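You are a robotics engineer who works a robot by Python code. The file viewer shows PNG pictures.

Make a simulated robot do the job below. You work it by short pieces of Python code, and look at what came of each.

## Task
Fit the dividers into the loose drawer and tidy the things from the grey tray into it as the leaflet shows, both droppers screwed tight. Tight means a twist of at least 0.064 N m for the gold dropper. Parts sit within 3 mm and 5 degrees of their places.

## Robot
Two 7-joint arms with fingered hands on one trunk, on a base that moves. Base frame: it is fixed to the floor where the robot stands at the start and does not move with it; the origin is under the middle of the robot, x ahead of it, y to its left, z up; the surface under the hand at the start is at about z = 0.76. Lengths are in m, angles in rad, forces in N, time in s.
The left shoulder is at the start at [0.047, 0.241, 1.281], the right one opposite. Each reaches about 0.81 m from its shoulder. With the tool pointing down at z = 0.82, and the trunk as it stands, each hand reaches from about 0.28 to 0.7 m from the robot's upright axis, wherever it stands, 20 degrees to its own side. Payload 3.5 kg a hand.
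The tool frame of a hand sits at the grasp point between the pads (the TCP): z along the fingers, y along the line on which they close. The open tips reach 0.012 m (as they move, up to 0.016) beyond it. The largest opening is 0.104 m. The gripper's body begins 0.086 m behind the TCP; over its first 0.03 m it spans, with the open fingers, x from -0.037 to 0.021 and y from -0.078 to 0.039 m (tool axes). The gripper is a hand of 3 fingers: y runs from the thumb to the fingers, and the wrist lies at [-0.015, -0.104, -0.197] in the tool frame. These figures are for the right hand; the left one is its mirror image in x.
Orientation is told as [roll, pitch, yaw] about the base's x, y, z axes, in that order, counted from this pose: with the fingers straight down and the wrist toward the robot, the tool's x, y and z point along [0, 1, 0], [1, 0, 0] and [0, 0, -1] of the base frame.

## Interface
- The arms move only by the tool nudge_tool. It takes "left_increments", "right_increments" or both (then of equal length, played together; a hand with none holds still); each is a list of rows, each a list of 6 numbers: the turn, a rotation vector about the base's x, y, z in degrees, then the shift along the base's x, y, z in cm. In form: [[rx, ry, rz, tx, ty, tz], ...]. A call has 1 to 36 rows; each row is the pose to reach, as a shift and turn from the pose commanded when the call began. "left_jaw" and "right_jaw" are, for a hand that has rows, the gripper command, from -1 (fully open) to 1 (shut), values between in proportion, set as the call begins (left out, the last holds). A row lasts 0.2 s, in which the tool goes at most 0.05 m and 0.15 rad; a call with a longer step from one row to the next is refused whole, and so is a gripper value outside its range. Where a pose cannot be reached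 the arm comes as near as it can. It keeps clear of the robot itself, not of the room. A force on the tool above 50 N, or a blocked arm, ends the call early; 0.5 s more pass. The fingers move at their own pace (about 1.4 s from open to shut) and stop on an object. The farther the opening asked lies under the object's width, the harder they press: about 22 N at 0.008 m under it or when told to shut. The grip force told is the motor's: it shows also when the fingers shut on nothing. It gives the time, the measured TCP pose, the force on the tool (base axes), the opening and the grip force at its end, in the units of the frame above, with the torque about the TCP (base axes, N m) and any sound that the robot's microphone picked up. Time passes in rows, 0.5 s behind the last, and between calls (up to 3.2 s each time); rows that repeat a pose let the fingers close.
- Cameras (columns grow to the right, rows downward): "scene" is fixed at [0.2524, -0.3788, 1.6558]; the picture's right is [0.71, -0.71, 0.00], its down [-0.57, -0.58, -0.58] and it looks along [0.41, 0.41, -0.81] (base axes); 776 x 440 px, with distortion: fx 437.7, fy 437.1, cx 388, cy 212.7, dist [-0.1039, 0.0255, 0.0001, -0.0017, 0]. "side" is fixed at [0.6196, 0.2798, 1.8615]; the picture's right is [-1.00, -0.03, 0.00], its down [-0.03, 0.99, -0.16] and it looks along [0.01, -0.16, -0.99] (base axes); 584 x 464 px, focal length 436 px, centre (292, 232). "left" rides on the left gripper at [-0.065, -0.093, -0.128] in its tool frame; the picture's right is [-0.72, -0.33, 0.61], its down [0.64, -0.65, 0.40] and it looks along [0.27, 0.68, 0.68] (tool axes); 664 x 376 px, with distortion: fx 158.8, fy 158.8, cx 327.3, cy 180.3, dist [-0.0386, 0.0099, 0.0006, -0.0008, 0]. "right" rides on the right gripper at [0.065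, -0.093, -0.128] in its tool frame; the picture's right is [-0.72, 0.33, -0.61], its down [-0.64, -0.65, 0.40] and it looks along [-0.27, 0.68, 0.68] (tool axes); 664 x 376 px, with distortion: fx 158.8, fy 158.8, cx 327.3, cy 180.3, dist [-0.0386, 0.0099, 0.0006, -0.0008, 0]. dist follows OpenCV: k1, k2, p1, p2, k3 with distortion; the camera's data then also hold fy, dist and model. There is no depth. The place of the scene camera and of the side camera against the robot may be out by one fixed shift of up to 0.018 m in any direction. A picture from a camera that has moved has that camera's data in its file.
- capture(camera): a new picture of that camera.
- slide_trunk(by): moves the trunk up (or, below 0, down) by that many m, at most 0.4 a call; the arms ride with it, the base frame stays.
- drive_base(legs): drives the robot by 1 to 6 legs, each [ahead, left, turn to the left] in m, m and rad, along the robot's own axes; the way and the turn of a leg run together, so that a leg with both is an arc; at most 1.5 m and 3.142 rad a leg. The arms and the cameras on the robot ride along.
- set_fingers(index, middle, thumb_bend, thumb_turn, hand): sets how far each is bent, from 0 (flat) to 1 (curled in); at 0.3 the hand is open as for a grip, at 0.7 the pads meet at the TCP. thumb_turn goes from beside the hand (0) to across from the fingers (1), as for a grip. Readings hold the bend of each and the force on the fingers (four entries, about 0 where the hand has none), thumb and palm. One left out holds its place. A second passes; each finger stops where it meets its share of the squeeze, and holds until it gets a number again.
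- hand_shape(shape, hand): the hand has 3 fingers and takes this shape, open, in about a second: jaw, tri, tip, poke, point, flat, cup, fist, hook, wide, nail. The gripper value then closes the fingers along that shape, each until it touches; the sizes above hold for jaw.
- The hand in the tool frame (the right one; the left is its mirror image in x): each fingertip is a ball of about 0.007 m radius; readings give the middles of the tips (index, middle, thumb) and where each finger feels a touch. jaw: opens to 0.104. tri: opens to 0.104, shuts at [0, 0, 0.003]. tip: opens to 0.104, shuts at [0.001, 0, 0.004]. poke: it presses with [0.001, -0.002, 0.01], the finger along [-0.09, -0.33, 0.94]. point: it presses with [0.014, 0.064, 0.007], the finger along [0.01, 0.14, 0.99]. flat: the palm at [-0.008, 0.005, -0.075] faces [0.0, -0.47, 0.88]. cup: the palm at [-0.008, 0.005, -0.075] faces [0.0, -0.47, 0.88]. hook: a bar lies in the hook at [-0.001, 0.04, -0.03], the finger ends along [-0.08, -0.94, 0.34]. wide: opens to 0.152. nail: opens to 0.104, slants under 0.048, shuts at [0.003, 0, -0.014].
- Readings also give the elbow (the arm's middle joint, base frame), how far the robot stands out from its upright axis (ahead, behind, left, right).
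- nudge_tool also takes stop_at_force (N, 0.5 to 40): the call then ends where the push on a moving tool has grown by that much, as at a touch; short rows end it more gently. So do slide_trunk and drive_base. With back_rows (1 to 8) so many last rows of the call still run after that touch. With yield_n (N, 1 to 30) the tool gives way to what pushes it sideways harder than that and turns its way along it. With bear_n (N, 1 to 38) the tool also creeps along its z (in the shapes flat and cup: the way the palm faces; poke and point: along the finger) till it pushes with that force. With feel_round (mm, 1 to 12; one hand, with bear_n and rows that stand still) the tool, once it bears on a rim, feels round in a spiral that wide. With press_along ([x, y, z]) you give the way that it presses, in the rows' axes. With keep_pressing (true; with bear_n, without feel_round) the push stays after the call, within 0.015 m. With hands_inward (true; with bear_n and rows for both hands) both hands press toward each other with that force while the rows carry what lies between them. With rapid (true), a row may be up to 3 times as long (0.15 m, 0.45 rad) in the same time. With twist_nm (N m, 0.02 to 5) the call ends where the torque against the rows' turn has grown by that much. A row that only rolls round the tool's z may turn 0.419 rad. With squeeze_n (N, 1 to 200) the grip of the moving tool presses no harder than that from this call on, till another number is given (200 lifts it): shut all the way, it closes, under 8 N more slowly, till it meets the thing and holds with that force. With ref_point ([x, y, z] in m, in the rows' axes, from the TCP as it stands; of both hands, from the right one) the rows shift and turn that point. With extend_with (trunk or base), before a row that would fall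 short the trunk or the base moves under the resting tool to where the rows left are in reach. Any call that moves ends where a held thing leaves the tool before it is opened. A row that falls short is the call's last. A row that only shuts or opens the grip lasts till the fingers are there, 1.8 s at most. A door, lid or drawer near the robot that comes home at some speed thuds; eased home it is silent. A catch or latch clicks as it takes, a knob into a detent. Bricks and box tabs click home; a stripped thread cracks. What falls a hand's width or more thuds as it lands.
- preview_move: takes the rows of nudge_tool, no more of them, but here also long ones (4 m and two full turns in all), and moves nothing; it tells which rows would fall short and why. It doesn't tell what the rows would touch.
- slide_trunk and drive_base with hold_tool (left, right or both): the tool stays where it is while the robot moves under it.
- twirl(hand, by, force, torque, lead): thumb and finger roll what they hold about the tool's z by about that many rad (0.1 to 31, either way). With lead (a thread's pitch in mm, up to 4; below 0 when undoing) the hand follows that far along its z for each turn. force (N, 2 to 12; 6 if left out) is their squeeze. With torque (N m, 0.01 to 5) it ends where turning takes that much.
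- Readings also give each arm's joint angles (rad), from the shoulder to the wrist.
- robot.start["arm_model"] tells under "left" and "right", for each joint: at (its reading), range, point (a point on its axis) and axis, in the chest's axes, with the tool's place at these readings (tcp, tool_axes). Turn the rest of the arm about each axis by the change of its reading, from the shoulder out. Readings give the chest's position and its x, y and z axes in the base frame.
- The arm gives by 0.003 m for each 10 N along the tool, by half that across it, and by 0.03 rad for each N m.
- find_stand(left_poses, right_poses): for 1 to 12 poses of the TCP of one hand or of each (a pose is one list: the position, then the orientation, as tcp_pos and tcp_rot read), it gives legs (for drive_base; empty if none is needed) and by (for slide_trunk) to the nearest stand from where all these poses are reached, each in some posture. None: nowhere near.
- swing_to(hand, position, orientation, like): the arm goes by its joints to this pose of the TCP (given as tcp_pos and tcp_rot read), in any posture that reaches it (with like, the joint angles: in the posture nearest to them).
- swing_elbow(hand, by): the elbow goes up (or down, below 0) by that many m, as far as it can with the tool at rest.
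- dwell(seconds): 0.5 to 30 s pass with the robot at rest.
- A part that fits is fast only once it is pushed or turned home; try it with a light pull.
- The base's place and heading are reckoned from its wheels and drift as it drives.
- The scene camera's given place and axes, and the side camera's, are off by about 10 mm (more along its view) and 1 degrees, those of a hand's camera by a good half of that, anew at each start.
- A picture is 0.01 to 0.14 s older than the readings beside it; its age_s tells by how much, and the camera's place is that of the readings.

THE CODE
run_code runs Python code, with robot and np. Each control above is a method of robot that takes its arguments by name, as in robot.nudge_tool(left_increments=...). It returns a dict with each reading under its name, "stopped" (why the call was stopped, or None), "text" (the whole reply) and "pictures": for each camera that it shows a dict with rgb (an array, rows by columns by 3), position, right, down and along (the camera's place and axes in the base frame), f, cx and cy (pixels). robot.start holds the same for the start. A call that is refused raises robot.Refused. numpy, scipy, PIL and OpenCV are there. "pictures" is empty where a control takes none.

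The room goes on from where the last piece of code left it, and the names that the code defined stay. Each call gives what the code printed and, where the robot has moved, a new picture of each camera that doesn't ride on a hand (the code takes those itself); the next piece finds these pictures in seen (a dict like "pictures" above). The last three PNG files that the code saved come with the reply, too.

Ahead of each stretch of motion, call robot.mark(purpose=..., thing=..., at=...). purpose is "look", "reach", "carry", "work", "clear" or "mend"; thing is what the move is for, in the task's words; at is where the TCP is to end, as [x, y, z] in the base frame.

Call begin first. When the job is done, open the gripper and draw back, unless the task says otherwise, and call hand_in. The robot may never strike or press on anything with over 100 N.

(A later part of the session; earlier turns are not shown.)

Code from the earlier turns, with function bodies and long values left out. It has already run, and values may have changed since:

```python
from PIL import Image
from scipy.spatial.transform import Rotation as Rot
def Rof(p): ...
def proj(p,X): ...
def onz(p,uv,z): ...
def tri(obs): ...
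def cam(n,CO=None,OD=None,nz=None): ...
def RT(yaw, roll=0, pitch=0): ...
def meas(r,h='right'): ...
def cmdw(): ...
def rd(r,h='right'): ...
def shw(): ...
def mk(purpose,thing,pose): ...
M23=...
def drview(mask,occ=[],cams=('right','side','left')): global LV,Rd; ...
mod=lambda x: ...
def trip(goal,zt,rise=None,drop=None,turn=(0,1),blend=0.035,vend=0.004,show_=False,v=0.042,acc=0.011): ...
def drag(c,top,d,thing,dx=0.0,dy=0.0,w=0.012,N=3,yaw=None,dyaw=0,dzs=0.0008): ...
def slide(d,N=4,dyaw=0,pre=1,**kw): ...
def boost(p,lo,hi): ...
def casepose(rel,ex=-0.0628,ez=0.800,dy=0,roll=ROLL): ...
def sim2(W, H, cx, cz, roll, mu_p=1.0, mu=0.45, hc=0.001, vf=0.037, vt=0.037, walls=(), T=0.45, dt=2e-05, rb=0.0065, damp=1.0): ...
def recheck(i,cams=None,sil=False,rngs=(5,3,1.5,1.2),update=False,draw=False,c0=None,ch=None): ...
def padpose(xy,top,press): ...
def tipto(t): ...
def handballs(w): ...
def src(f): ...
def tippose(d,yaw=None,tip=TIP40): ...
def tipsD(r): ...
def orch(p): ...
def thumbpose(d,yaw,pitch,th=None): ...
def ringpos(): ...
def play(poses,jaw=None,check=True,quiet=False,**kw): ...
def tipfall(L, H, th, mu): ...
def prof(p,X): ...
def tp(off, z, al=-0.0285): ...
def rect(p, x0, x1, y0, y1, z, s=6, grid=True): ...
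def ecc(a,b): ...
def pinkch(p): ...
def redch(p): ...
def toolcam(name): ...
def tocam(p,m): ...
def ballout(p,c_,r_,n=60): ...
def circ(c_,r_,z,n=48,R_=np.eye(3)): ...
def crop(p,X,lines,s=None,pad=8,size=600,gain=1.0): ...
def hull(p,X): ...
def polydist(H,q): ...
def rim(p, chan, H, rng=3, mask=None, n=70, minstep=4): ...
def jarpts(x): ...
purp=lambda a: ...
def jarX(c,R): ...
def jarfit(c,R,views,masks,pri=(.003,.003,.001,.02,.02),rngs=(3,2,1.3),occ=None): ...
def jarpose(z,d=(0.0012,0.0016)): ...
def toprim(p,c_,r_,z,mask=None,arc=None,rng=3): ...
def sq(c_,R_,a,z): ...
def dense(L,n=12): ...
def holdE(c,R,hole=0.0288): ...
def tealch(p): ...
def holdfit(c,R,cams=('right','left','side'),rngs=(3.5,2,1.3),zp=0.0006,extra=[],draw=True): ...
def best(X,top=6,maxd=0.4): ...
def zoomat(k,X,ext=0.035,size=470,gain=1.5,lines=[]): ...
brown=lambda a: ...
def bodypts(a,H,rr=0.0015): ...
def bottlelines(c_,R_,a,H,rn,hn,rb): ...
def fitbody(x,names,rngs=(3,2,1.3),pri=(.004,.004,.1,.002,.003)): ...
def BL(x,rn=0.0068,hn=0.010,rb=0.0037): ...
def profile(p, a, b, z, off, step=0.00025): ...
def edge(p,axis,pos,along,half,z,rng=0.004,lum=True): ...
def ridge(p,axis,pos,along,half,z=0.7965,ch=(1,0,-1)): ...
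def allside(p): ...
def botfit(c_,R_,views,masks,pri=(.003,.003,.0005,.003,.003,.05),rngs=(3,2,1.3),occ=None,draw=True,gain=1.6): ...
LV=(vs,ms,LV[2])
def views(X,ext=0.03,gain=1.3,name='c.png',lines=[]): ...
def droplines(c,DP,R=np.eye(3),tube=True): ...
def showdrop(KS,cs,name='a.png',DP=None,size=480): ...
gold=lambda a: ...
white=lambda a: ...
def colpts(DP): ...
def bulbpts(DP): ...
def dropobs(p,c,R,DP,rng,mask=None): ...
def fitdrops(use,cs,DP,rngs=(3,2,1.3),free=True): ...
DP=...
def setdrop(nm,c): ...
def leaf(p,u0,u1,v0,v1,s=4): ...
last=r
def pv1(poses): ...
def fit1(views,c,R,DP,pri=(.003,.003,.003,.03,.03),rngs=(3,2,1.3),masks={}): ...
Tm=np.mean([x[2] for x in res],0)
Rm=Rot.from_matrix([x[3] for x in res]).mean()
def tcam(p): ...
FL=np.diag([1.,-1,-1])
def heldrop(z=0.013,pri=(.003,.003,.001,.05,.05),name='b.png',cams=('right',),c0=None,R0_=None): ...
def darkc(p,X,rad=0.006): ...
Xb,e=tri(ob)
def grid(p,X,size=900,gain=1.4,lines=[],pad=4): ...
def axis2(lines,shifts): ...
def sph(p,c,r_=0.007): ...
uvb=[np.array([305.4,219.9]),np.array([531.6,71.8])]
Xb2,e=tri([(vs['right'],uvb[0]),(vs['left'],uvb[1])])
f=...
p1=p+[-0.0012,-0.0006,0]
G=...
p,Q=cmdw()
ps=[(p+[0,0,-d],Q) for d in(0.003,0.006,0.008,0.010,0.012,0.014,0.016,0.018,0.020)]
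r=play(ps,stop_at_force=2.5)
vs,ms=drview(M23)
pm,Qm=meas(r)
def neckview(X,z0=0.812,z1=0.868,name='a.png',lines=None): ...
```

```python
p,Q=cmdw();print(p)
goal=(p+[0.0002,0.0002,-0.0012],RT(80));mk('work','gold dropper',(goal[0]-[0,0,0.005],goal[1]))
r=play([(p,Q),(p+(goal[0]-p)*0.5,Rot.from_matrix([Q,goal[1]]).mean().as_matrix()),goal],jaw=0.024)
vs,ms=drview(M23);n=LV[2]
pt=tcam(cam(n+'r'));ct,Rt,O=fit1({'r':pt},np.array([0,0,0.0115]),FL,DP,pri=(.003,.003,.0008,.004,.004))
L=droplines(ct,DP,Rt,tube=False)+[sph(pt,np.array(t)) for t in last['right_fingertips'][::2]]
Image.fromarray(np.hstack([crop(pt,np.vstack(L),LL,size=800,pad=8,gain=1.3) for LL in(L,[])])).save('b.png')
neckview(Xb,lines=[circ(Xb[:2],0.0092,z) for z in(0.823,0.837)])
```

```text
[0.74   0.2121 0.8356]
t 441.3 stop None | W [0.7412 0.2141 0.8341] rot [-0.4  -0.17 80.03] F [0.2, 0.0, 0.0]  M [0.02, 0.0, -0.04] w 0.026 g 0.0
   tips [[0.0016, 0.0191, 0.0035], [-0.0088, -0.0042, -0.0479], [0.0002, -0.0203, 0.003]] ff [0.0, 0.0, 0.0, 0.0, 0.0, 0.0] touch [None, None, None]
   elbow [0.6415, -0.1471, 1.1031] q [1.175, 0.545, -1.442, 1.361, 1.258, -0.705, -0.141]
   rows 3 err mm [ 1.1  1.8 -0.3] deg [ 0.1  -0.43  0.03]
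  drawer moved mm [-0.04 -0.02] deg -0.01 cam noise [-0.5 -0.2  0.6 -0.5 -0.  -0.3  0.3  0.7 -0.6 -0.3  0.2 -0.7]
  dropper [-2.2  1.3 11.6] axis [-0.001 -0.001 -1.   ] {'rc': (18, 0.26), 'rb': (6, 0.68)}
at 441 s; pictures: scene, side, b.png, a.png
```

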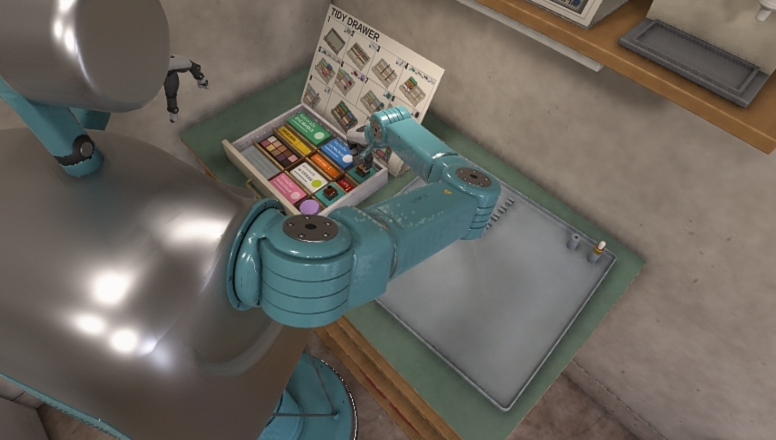

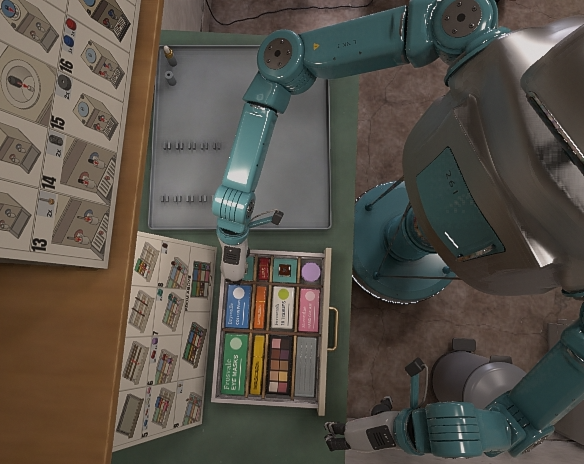

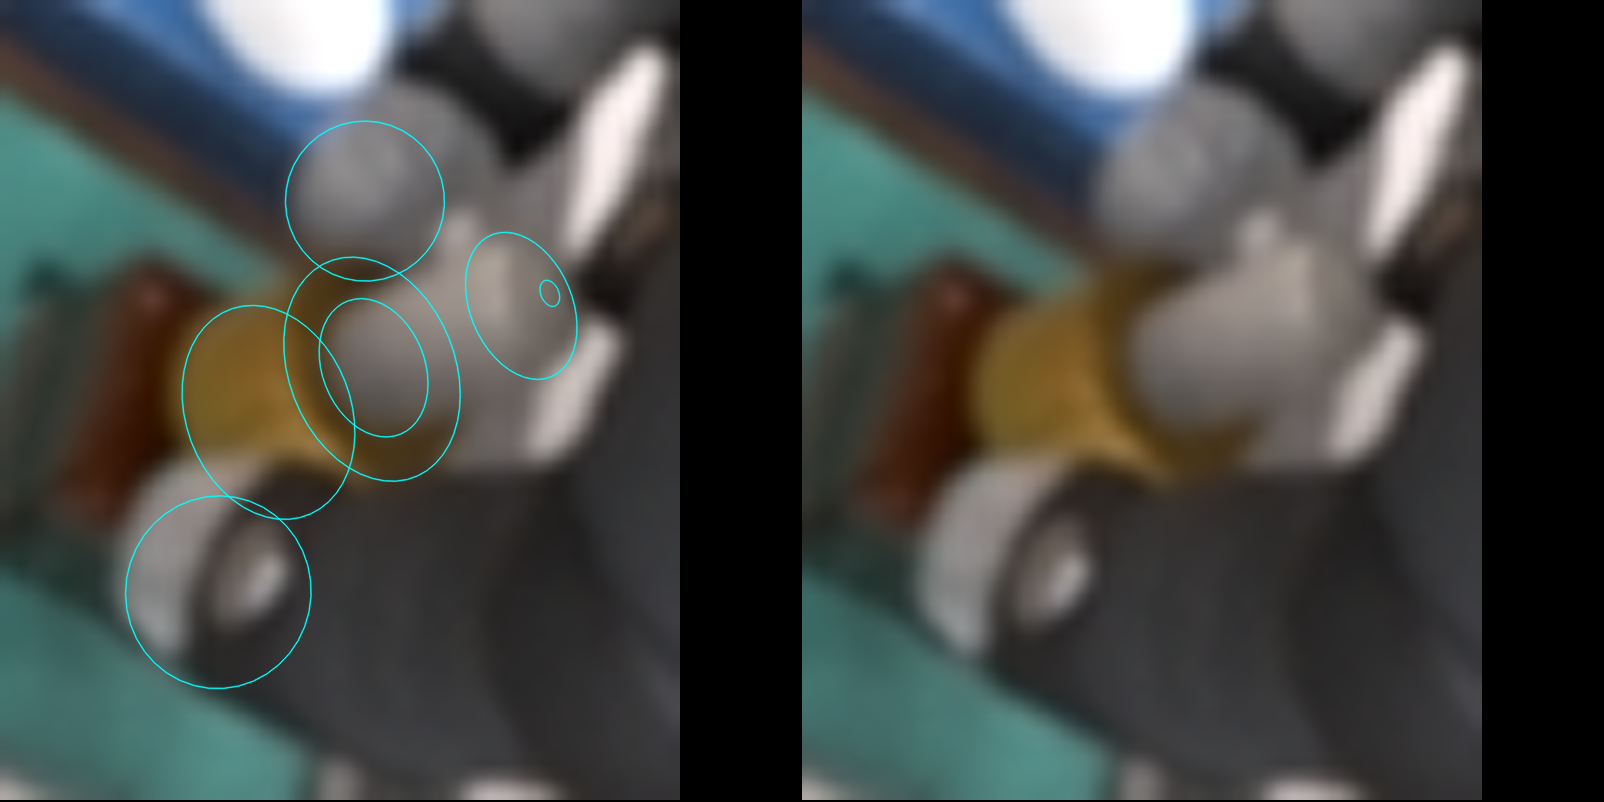

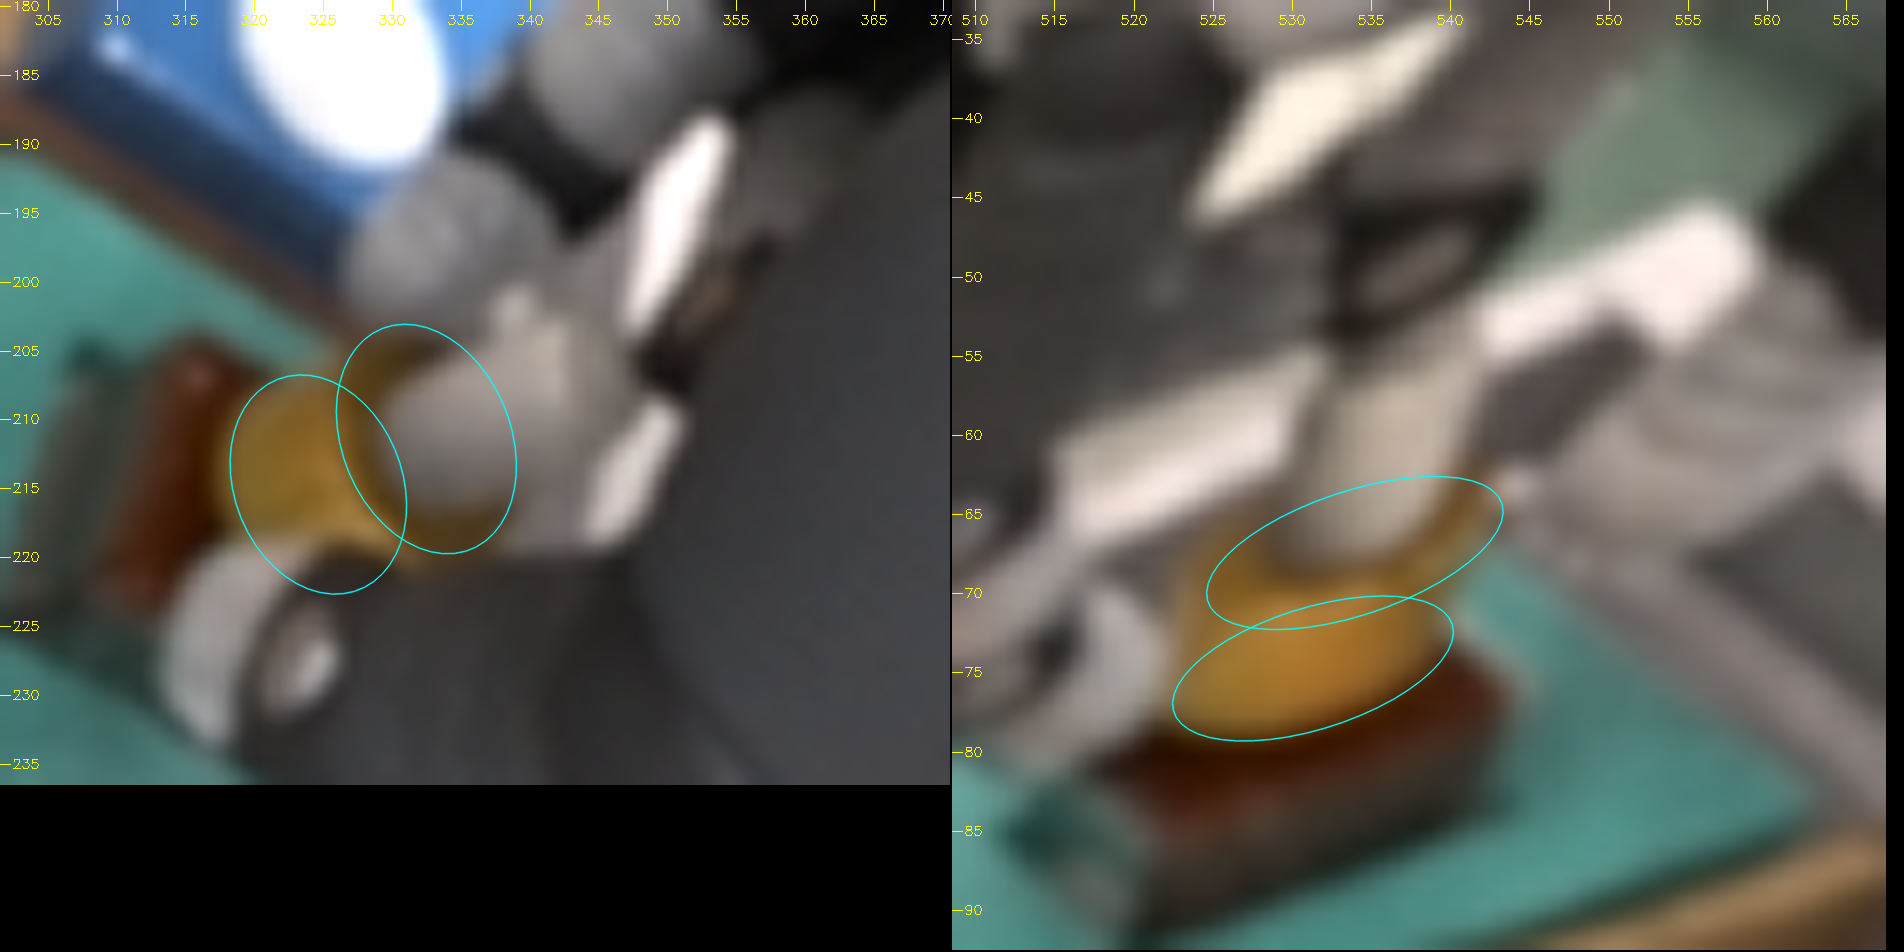

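```python
pm,Qm=meas(r)
for z in(-0.002,-0.003,-0.004,-0.005): print(z,(onz(pt,np.array([332.3,212.5]),z)*1000).round(1))
X,e_=tri([(vs['right'],np.array([332.3,212.5])),(vs['left'],np.array([533.2,66.7]))]);print(X,e_)
# the tool's pose as the located hand camera has it
pr=vs['right'];Qc=Rof(pr).T@Rm.as_matrix();pcm=pr['position']-Qc@Tm;print('TCP by camera',pcm,'reading',pm,'cmd',cmdw()[0],'ring in tool',(Qc.T@(X-pcm)*1000).round(1))
ims=[]
for c_ in([0,0,0.0105],[-0.001,0.0003,0.011],[0.001,0,0.010]):
    L=droplines(np.array(c_),DP,FL,tube=False)+[sph(pt,np.array(t)) for t in last['right_fingertips'][::2]]
    ims.append(crop(pt,np.vstack(L),L,size=640,pad=4,gain=1.7))
Image.fromarray(np.hstack(ims)).save('b.png')
cw=X-[0,0,0.0139];L=droplines(cw,DP,np.eye(3),tube=False)
Image.fromarray(np.hstack([crop(vs[k],np.vstack(L),L+[sph(vs[k],pcm+Qc@np.array(t)) for t in last['right_fingertips'][::2]],size=900,pad=16,gain=1.6) for k in('right','left')])).save('a.png')
```

```text
-0.002 [[-2.3  0.8 -2. ]]
-0.003 [[-1.7  0.  -3. ]]
-0.004 [[-1.2 -0.7 -4. ]]
-0.005 [[-0.6 -1.5 -5. ]]
[0.7447 0.2146 0.8362] [array([0.8, 0. ]), array([0.3, 0.4])]
TCP by camera [0.741  0.2135 0.8346] reading [0.7412 0.2141 0.8341] cmd [0.7402 0.2123 0.8344] ring in tool [-3.5  1.8 -1.6]
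at 441 s; pictures: b.png, a.png
```

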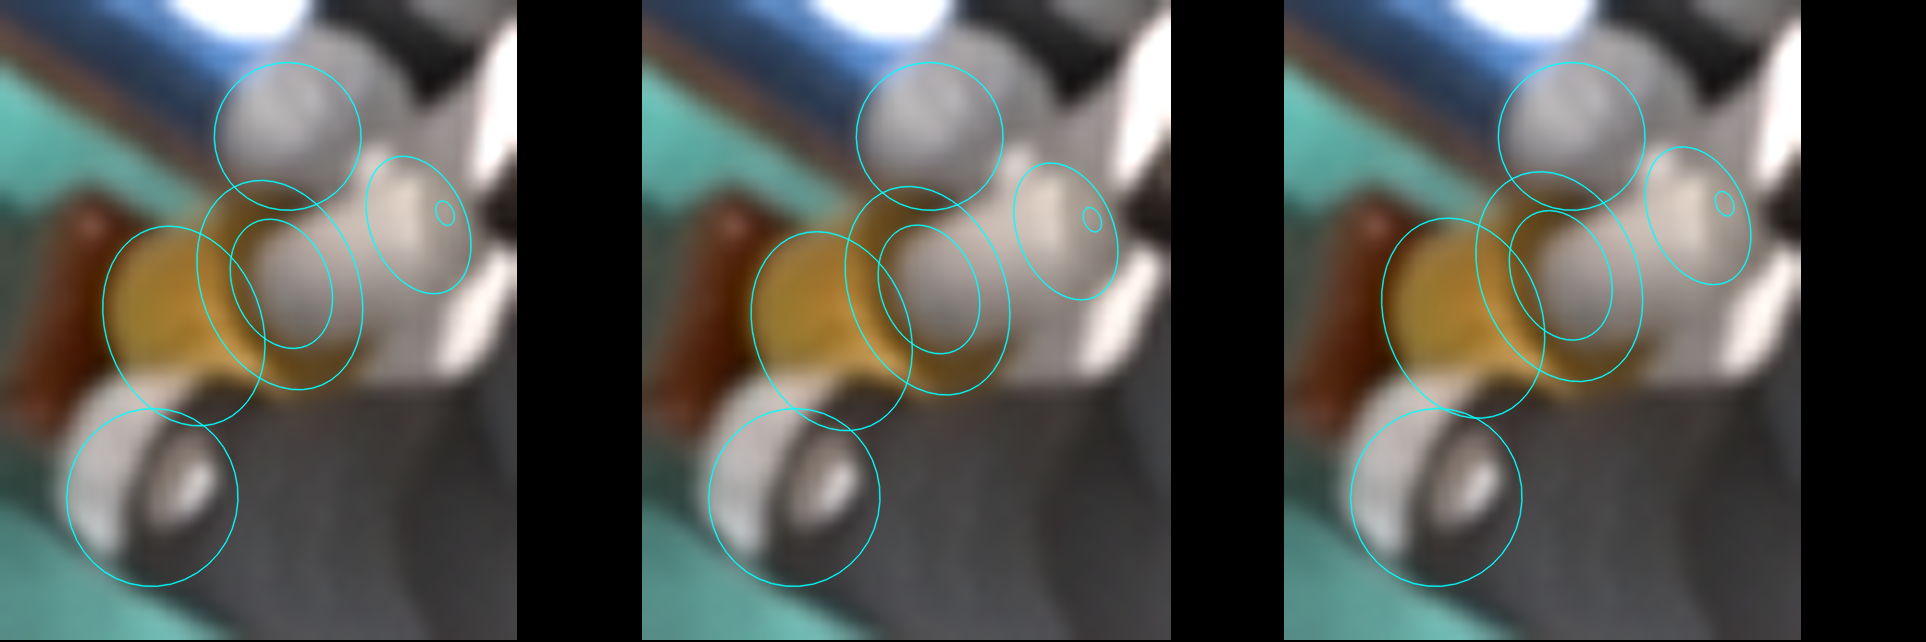

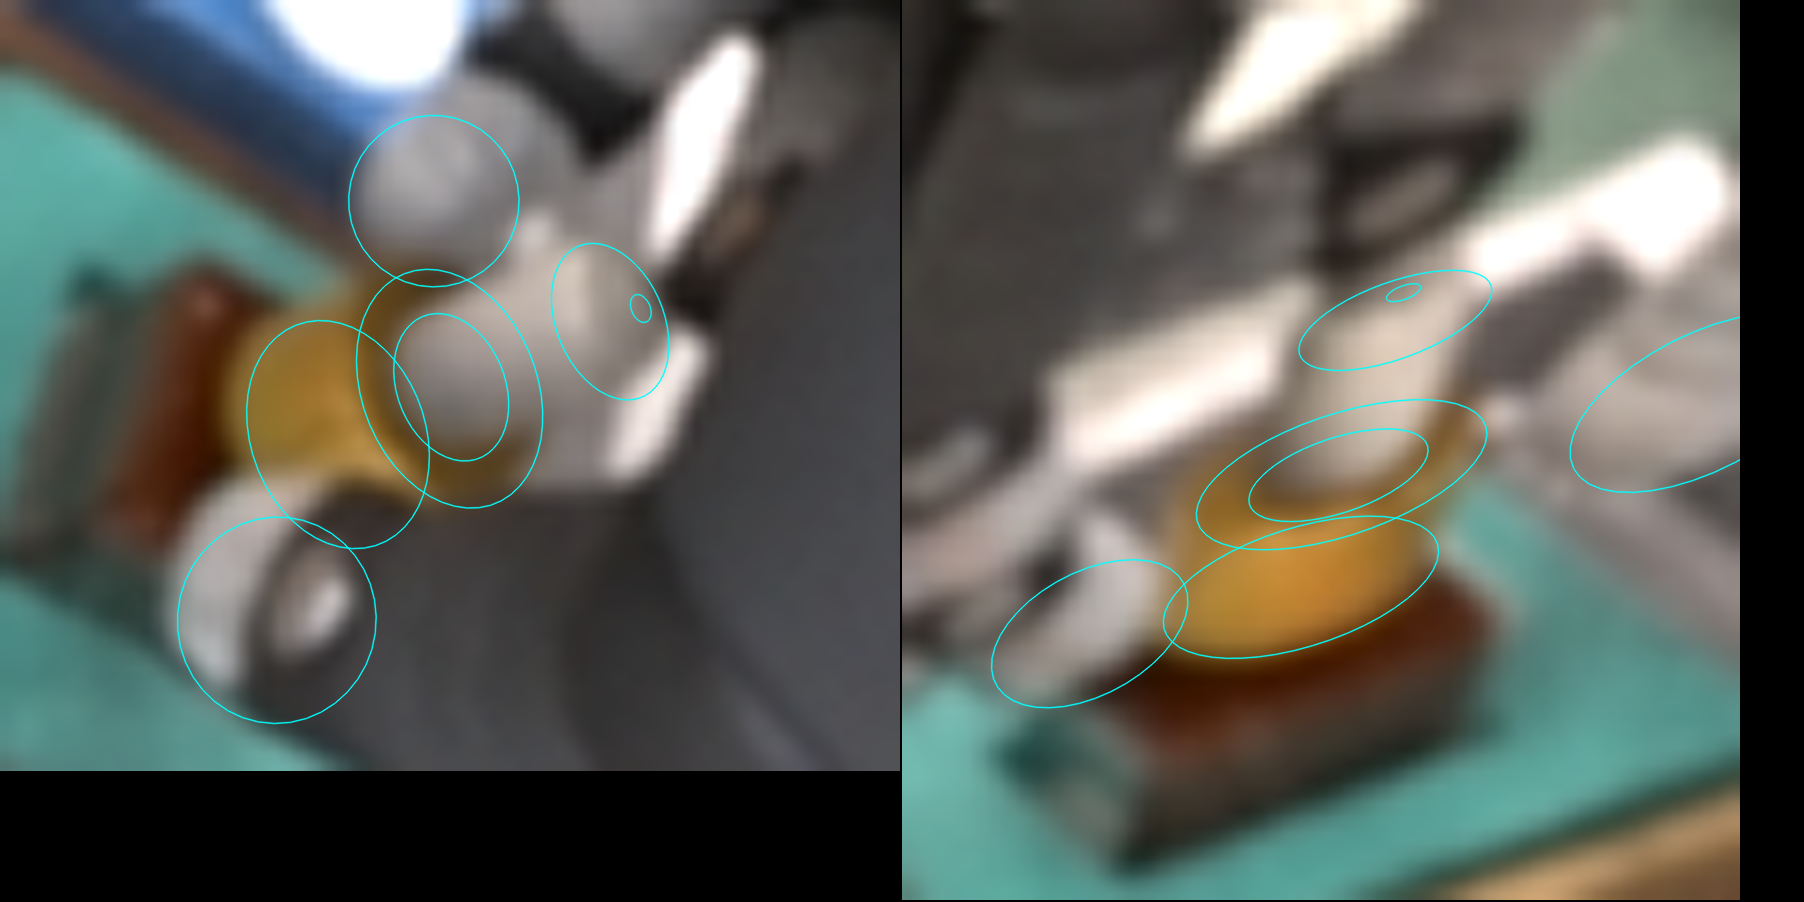

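```python
p,Q=cmdw();r=play([(p+[0.0015,0.0002,-0.0003],Q)])
r=robot.twirl(hand='right',by=6.3,force=7,torque=0.08,lead=2.5);last=r;rd(r)
print(r['text'].split('\n')[-1]);print([k for k in r if k not in('pictures','text')])
pm2,Qm2=meas(r)
vs,ms=drview(M23);neckview(Xb,lines=[circ(Xb[:2],0.0092,z) for z in(0.823,0.837)])
```

```text
t 441.8 stop None | W [0.7434 0.2139 0.8334] rot [-0.29 -0.17 80.03] F [-0.5, 0.6, -0.5]  M [-0.03, -0.01, -0.02] w 0.026 g 0.1
   tips [[0.0016, 0.0191, 0.0035], [-0.0091, -0.0038, -0.0477], [0.0002, -0.0203, 0.003]] ff [0.0, 0.0, 0.1, 0.1, 0.0, 0.0] touch [None, None, None]
   elbow [0.6408, -0.1474, 1.1045] q [1.175, 0.543, -1.44, 1.351, 1.265, -0.705, -0.152]
   rows 1 err mm [ 1.8  1.3 -0.7] deg [ 0.12 -0.31  0.03]
t 462.7 stop None | W [0.7418 0.2135 0.8315] rot [-0.4  -0.17 80.03] F [0.0, 0.9, 0.5] [0.12, -0.04, 0.4] M [0.02, -0.03, 0.0] w 0.021 g 0.1
   tips [[0.0052, 0.017, 0.0037], [-0.0078, -0.0033, -0.0499], [-0.0047, -0.018, 0.0031]] ff [0.0, 0.0, 0.0, 0.0, 0.1, 0.0] touch [None, None, None]
   elbow [0.6362, -0.1415, 1.103] q [1.169, 0.539, -1.44, 1.346, 1.265, -0.7, -0.154]
   >> fingers rolled: 6.405
   >> strokes: 9
strokes: 9
['stopped', 't', 'left_tcp_pos', 'left_tcp_rot', 'left_wrist_force', 'left_mean force', 'left_moment', 'left_grip_width', 'left_grasp_force', 'left_shape', 'left_bend', 'left_finger forces', 'left_fingertips', 'left_joint angles', 'left_elbow', 'right_tcp_pos', 'right_tcp_rot', 'right_wrist_force', 'right_mean force', 'right_moment', 'right_grip_width', 'right_grasp_force', 'right_shape', 'right_bend', 'right_finger forces', 'right_fingertips', 'right_joint angles', 'right_elbow', 'trunk travel left (down, up)', 'robot x, y, heading', 'stands out', 'chest position', 'chest axes', 'fingers rolled', 'strokes']
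  drawer moved mm [ 0.01 -0.03] deg 0.01 cam noise [ 0.1  0.1  0.6 -0.8  0.6  0.2  0.1  0.7 -0.6 -0.3  0.1 -0.7]
at 463 s; pictures: scene, side, a.png
```

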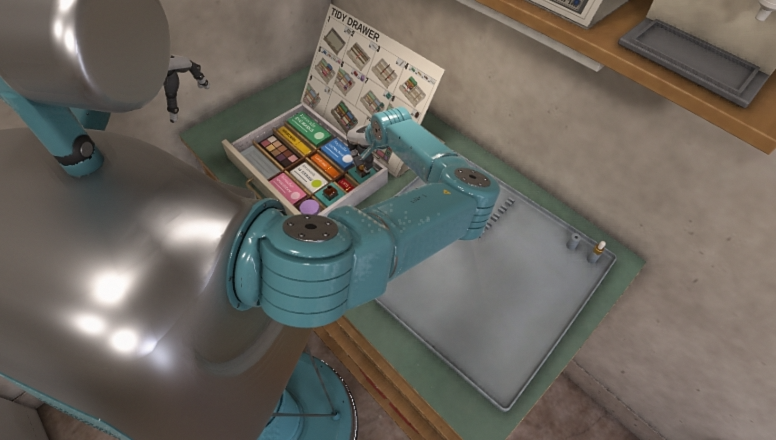

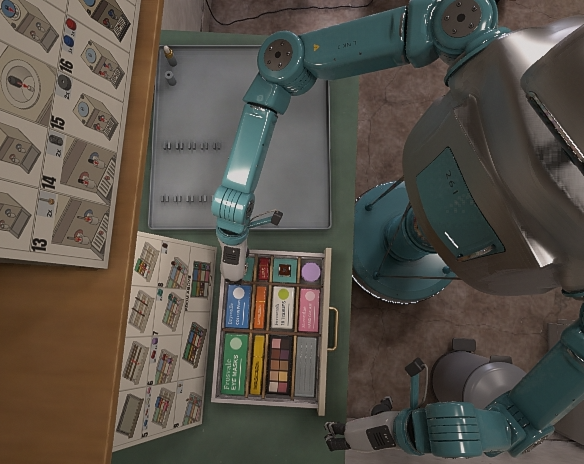

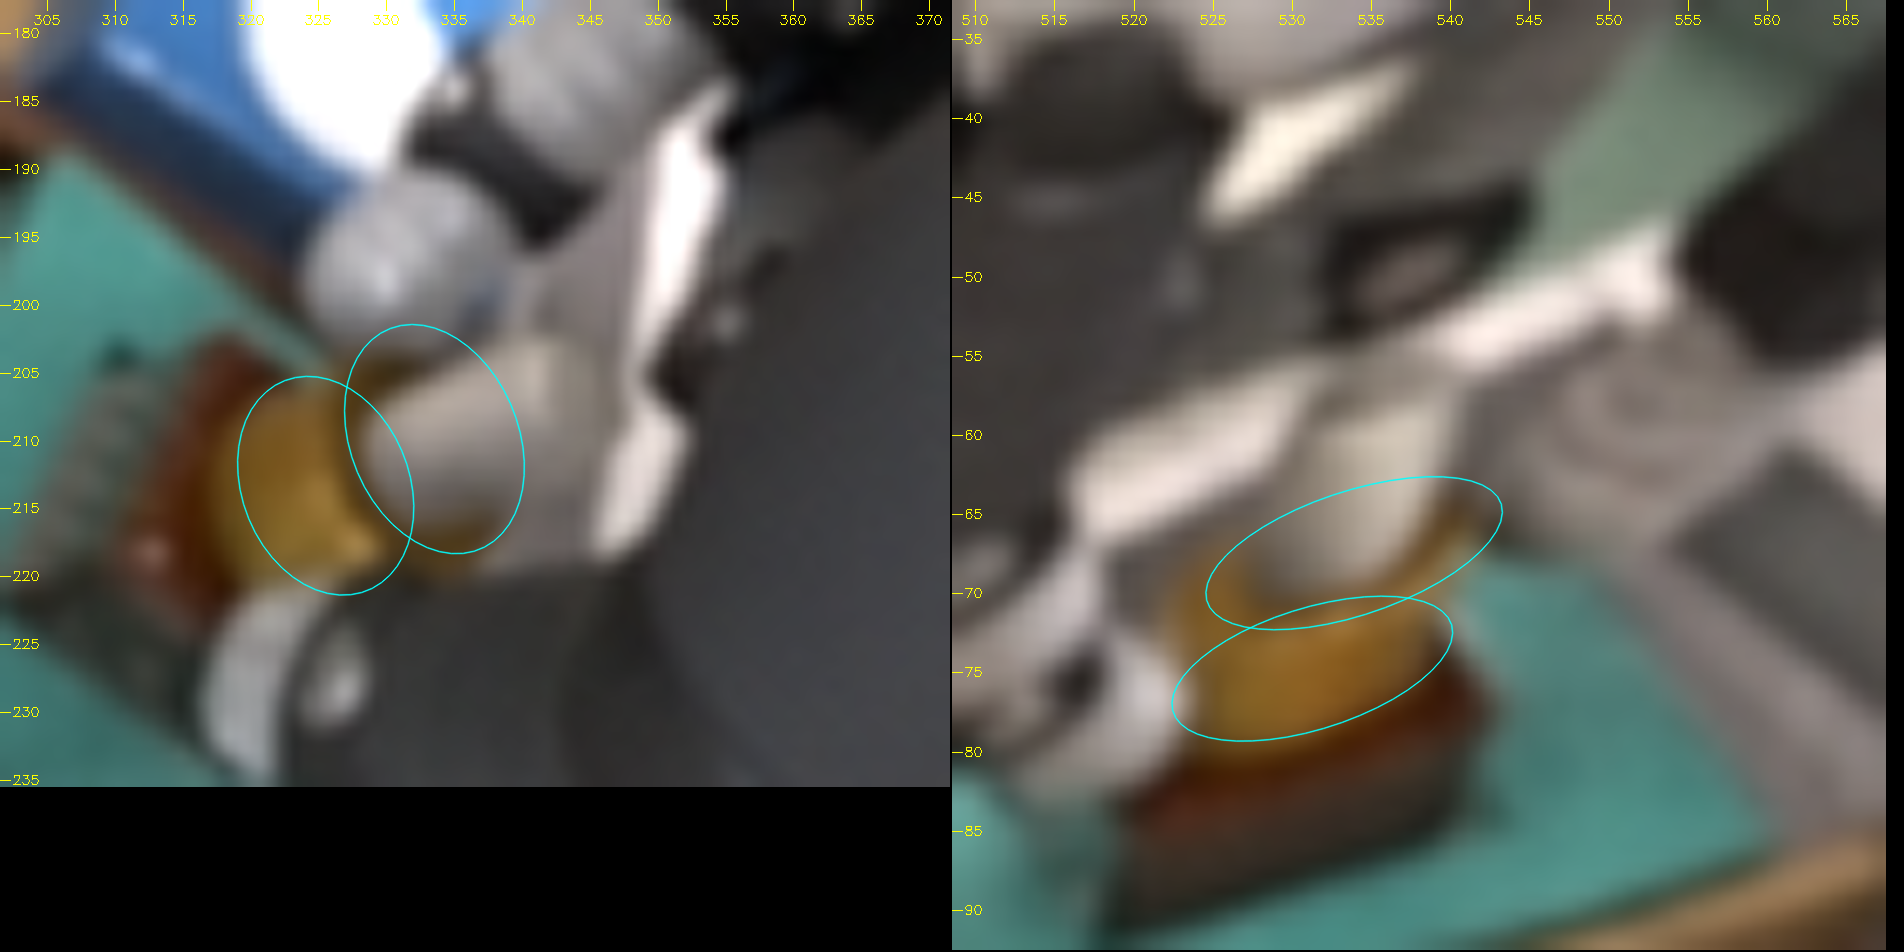

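```python
r=robot.twirl(hand='right',by=12,force=7,torque=0.085,lead=2.3);last=r;rd(r)
vs,ms=drview(M23);neckview(Xb,lines=[circ(Xb[:2],0.0092,z) for z in(0.823,0.837)])
Image.fromarray(np.hstack([rect(vs[k],0.04,0.125,-0.175,-0.09,0.800,s=7) for k in ('right','side','left')])).save('b.png')
```

```text
t 528.3 stop None | W [0.741  0.2123 0.8422] rot [  0.69   0.92 -62.17] F [-0.6, 0.0, -0.2] [0.11, -0.37, 0.17] M [0.01, 0.02, 0.02] w 0.0218 g 0.1
   tips [[0.0009, 0.0186, 0.0037], [-0.0078, -0.0019, -0.0478], [-0.0011, -0.0197, 0.0024]] ff [0.1, 0.0, 0.0, 0.0, 0.0, 0.0] touch [None, None, None]
   elbow [0.5237, 0.0638, 1.0661] q [0.977, -0.319, -0.449, 0.67, -0.421, -1.857, 2.002]
   >> fingers rolled: 8.57
   >> strokes: 11
  drawer moved mm [-0.04  0.  ] deg 0.0 cam noise [-0.2  0.2  0.2 -0.  -0.1  0.2  0.2  0.9 -0.6 -0.4  0.  -0.6]
at 528 s; pictures: scene, side, a.png, b.png
```

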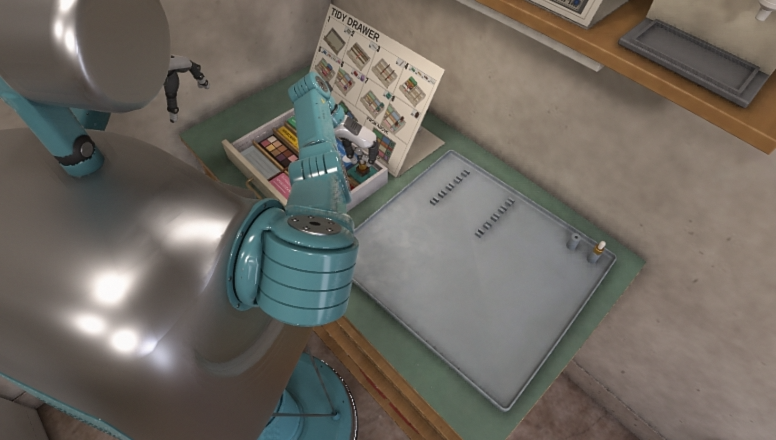

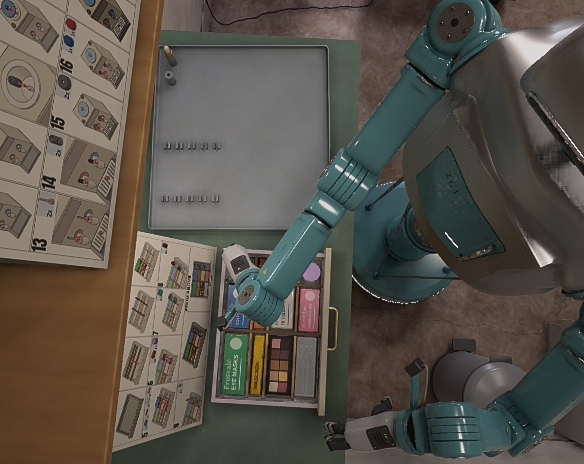

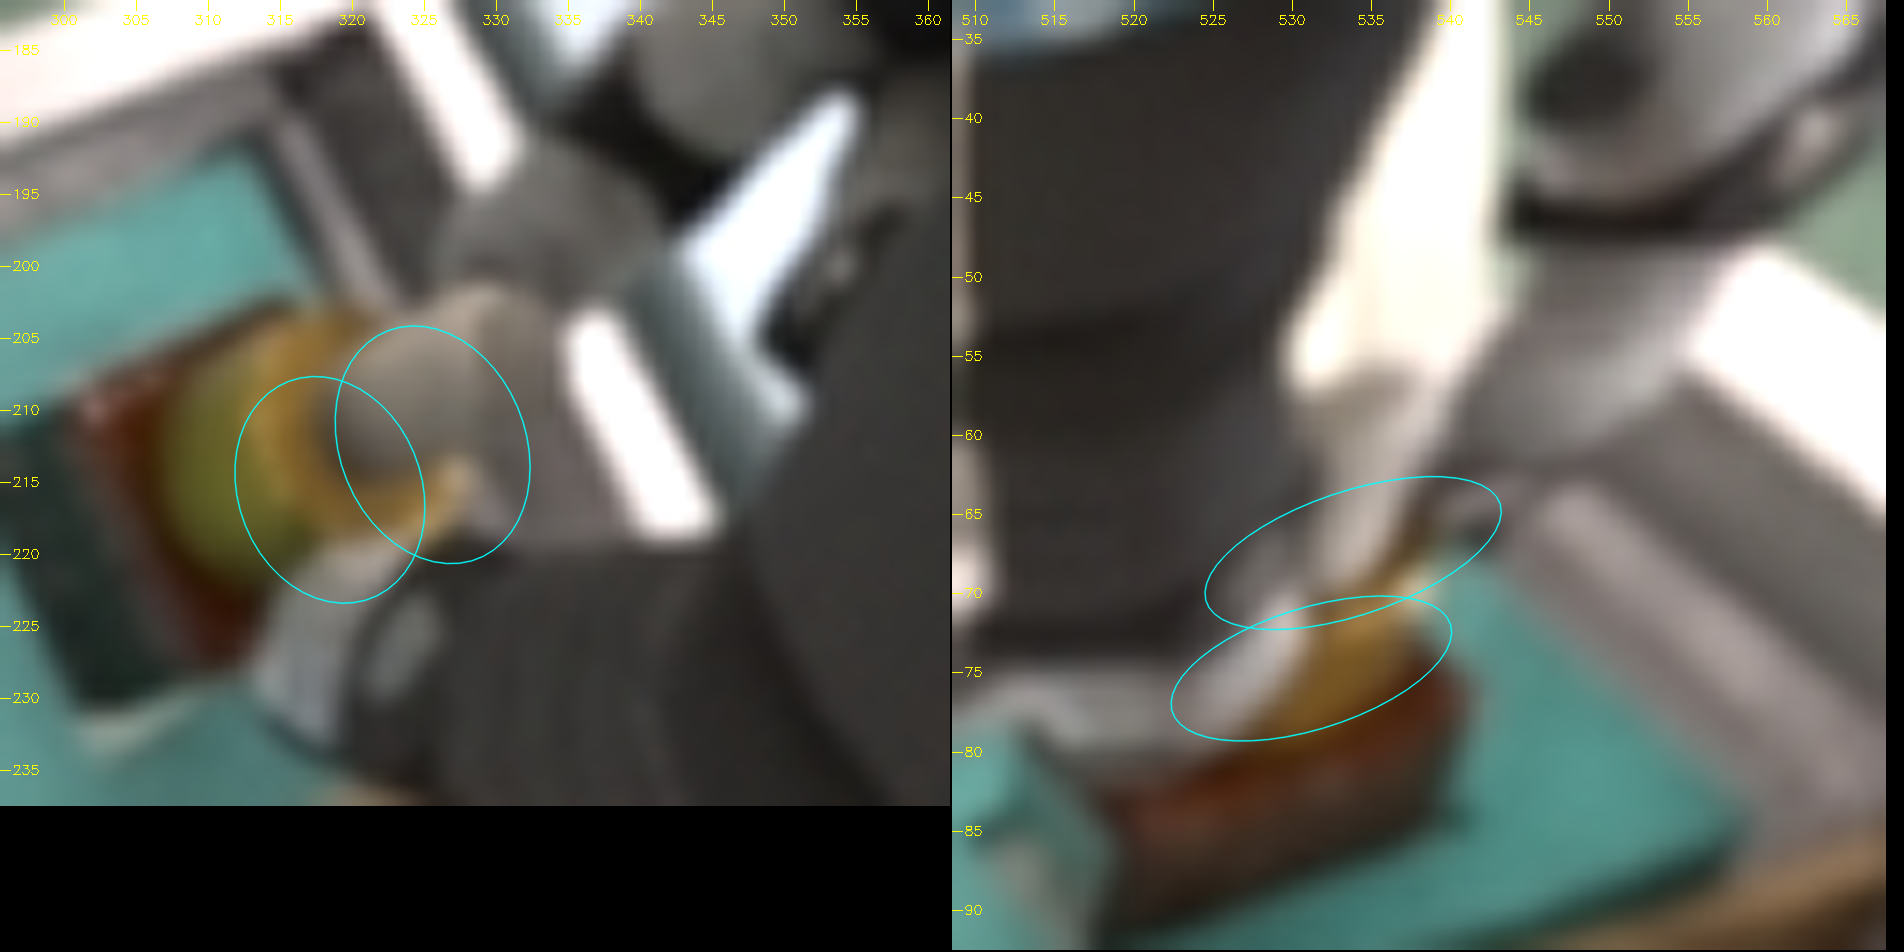

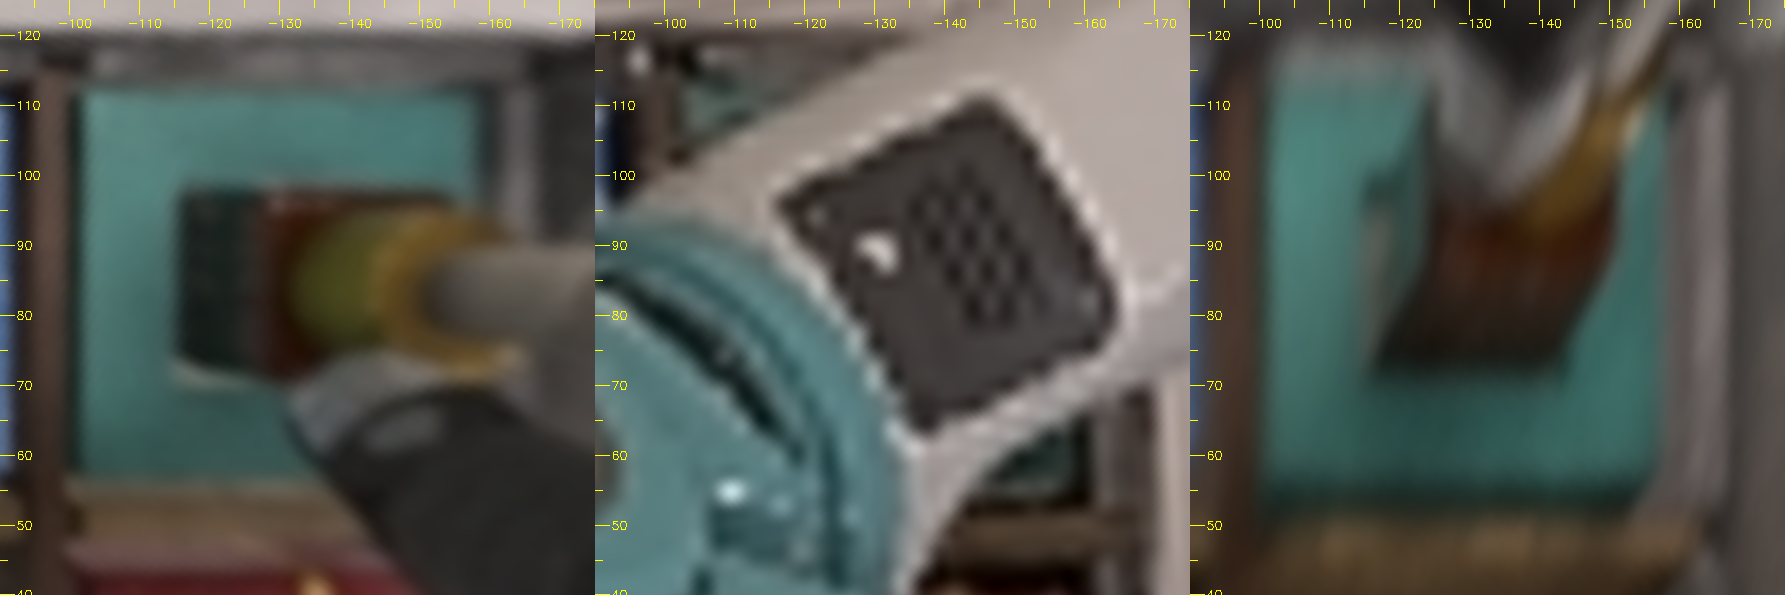

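```python
print(r['text']);print(r['stopped'])
for k,nm in(('right','a.png'),('left','b.png')): Image.fromarray(np.asarray(vs[k]['rgb'],np.uint8)).resize((1660,940),Image.BICUBIC).save(nm)
```

```text
t: 528.3
left_tcp_pos: [0.4929, 0.4884, 1.0188]
left_tcp_rot: [0.0, 0.004, 0.466]
left_wrist_force: [0.3, -1.1, 0.4]
left_mean force: [0.14, 0.01, -0.14]
left_moment: [-0.01, 0.01, 0.05]
left_grip_width: 0.1036
left_grasp_force: 0.0
left_shape: jaw
left_bend: [0.3, 0.3, 0.3, 0.97]
left_finger forces: [0.1, 0.0, 0.0, 0.1, 0.1, 0.1]
left_fingertips: [[-0.0057, 0.0581, 0.0031], [0.0103, 0.0591, 0.004], [-0.0005, -0.0586, 0.0018]]
left_joint angles: [0.581, 0.557, -0.185, 2.276, 0.538, -1.92, 0.513]
left_elbow: [0.2036, 0.4944, 1.0109]
right_tcp_pos: [0.7411, 0.2115, 0.8422]
right_tcp_rot: [0.012, 0.016, -1.088]
right_wrist_force: [-0.6, 0.0, -0.2]
right_mean force: [0.11, -0.37, 0.17]
right_moment: [0.01, 0.02, 0.02]
right_grip_width: 0.0218
right_grasp_force: 0.1
right_shape: tip
right_bend: [0.61, 0.93, 0.62, 1.0]
right_finger forces: [0.1, 0.0, 0.0, 0.0, 0.0, 0.0]
right_fingertips: [[0.0009, 0.0186, 0.0037], [-0.0078, -0.0019, -0.0478], [-0.0011, -0.0197, 0.0024]]
right_joint angles: [0.977, -0.319, -0.449, 0.67, -0.421, -1.857, 2.002]
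right_elbow: [0.5237, 0.0638, 1.0661]
trunk travel left (down, up): [-0.327, 0.427]
robot x, y, heading: [0.2065, 0.0513, 0.47]
stands out: [0.632, 0.24, 0.466, 0.307]
chest position: [0.2388, 0.0688, 1.2321]
chest axes: [[0.8869, 0.4495, -0.1069], [-0.4521, 0.892, 0.0], [0.0953, 0.0483, 0.9943]]
fingers rolled: 8.57
strokes: 11
None
at 528 s; pictures: a.png, b.png
```

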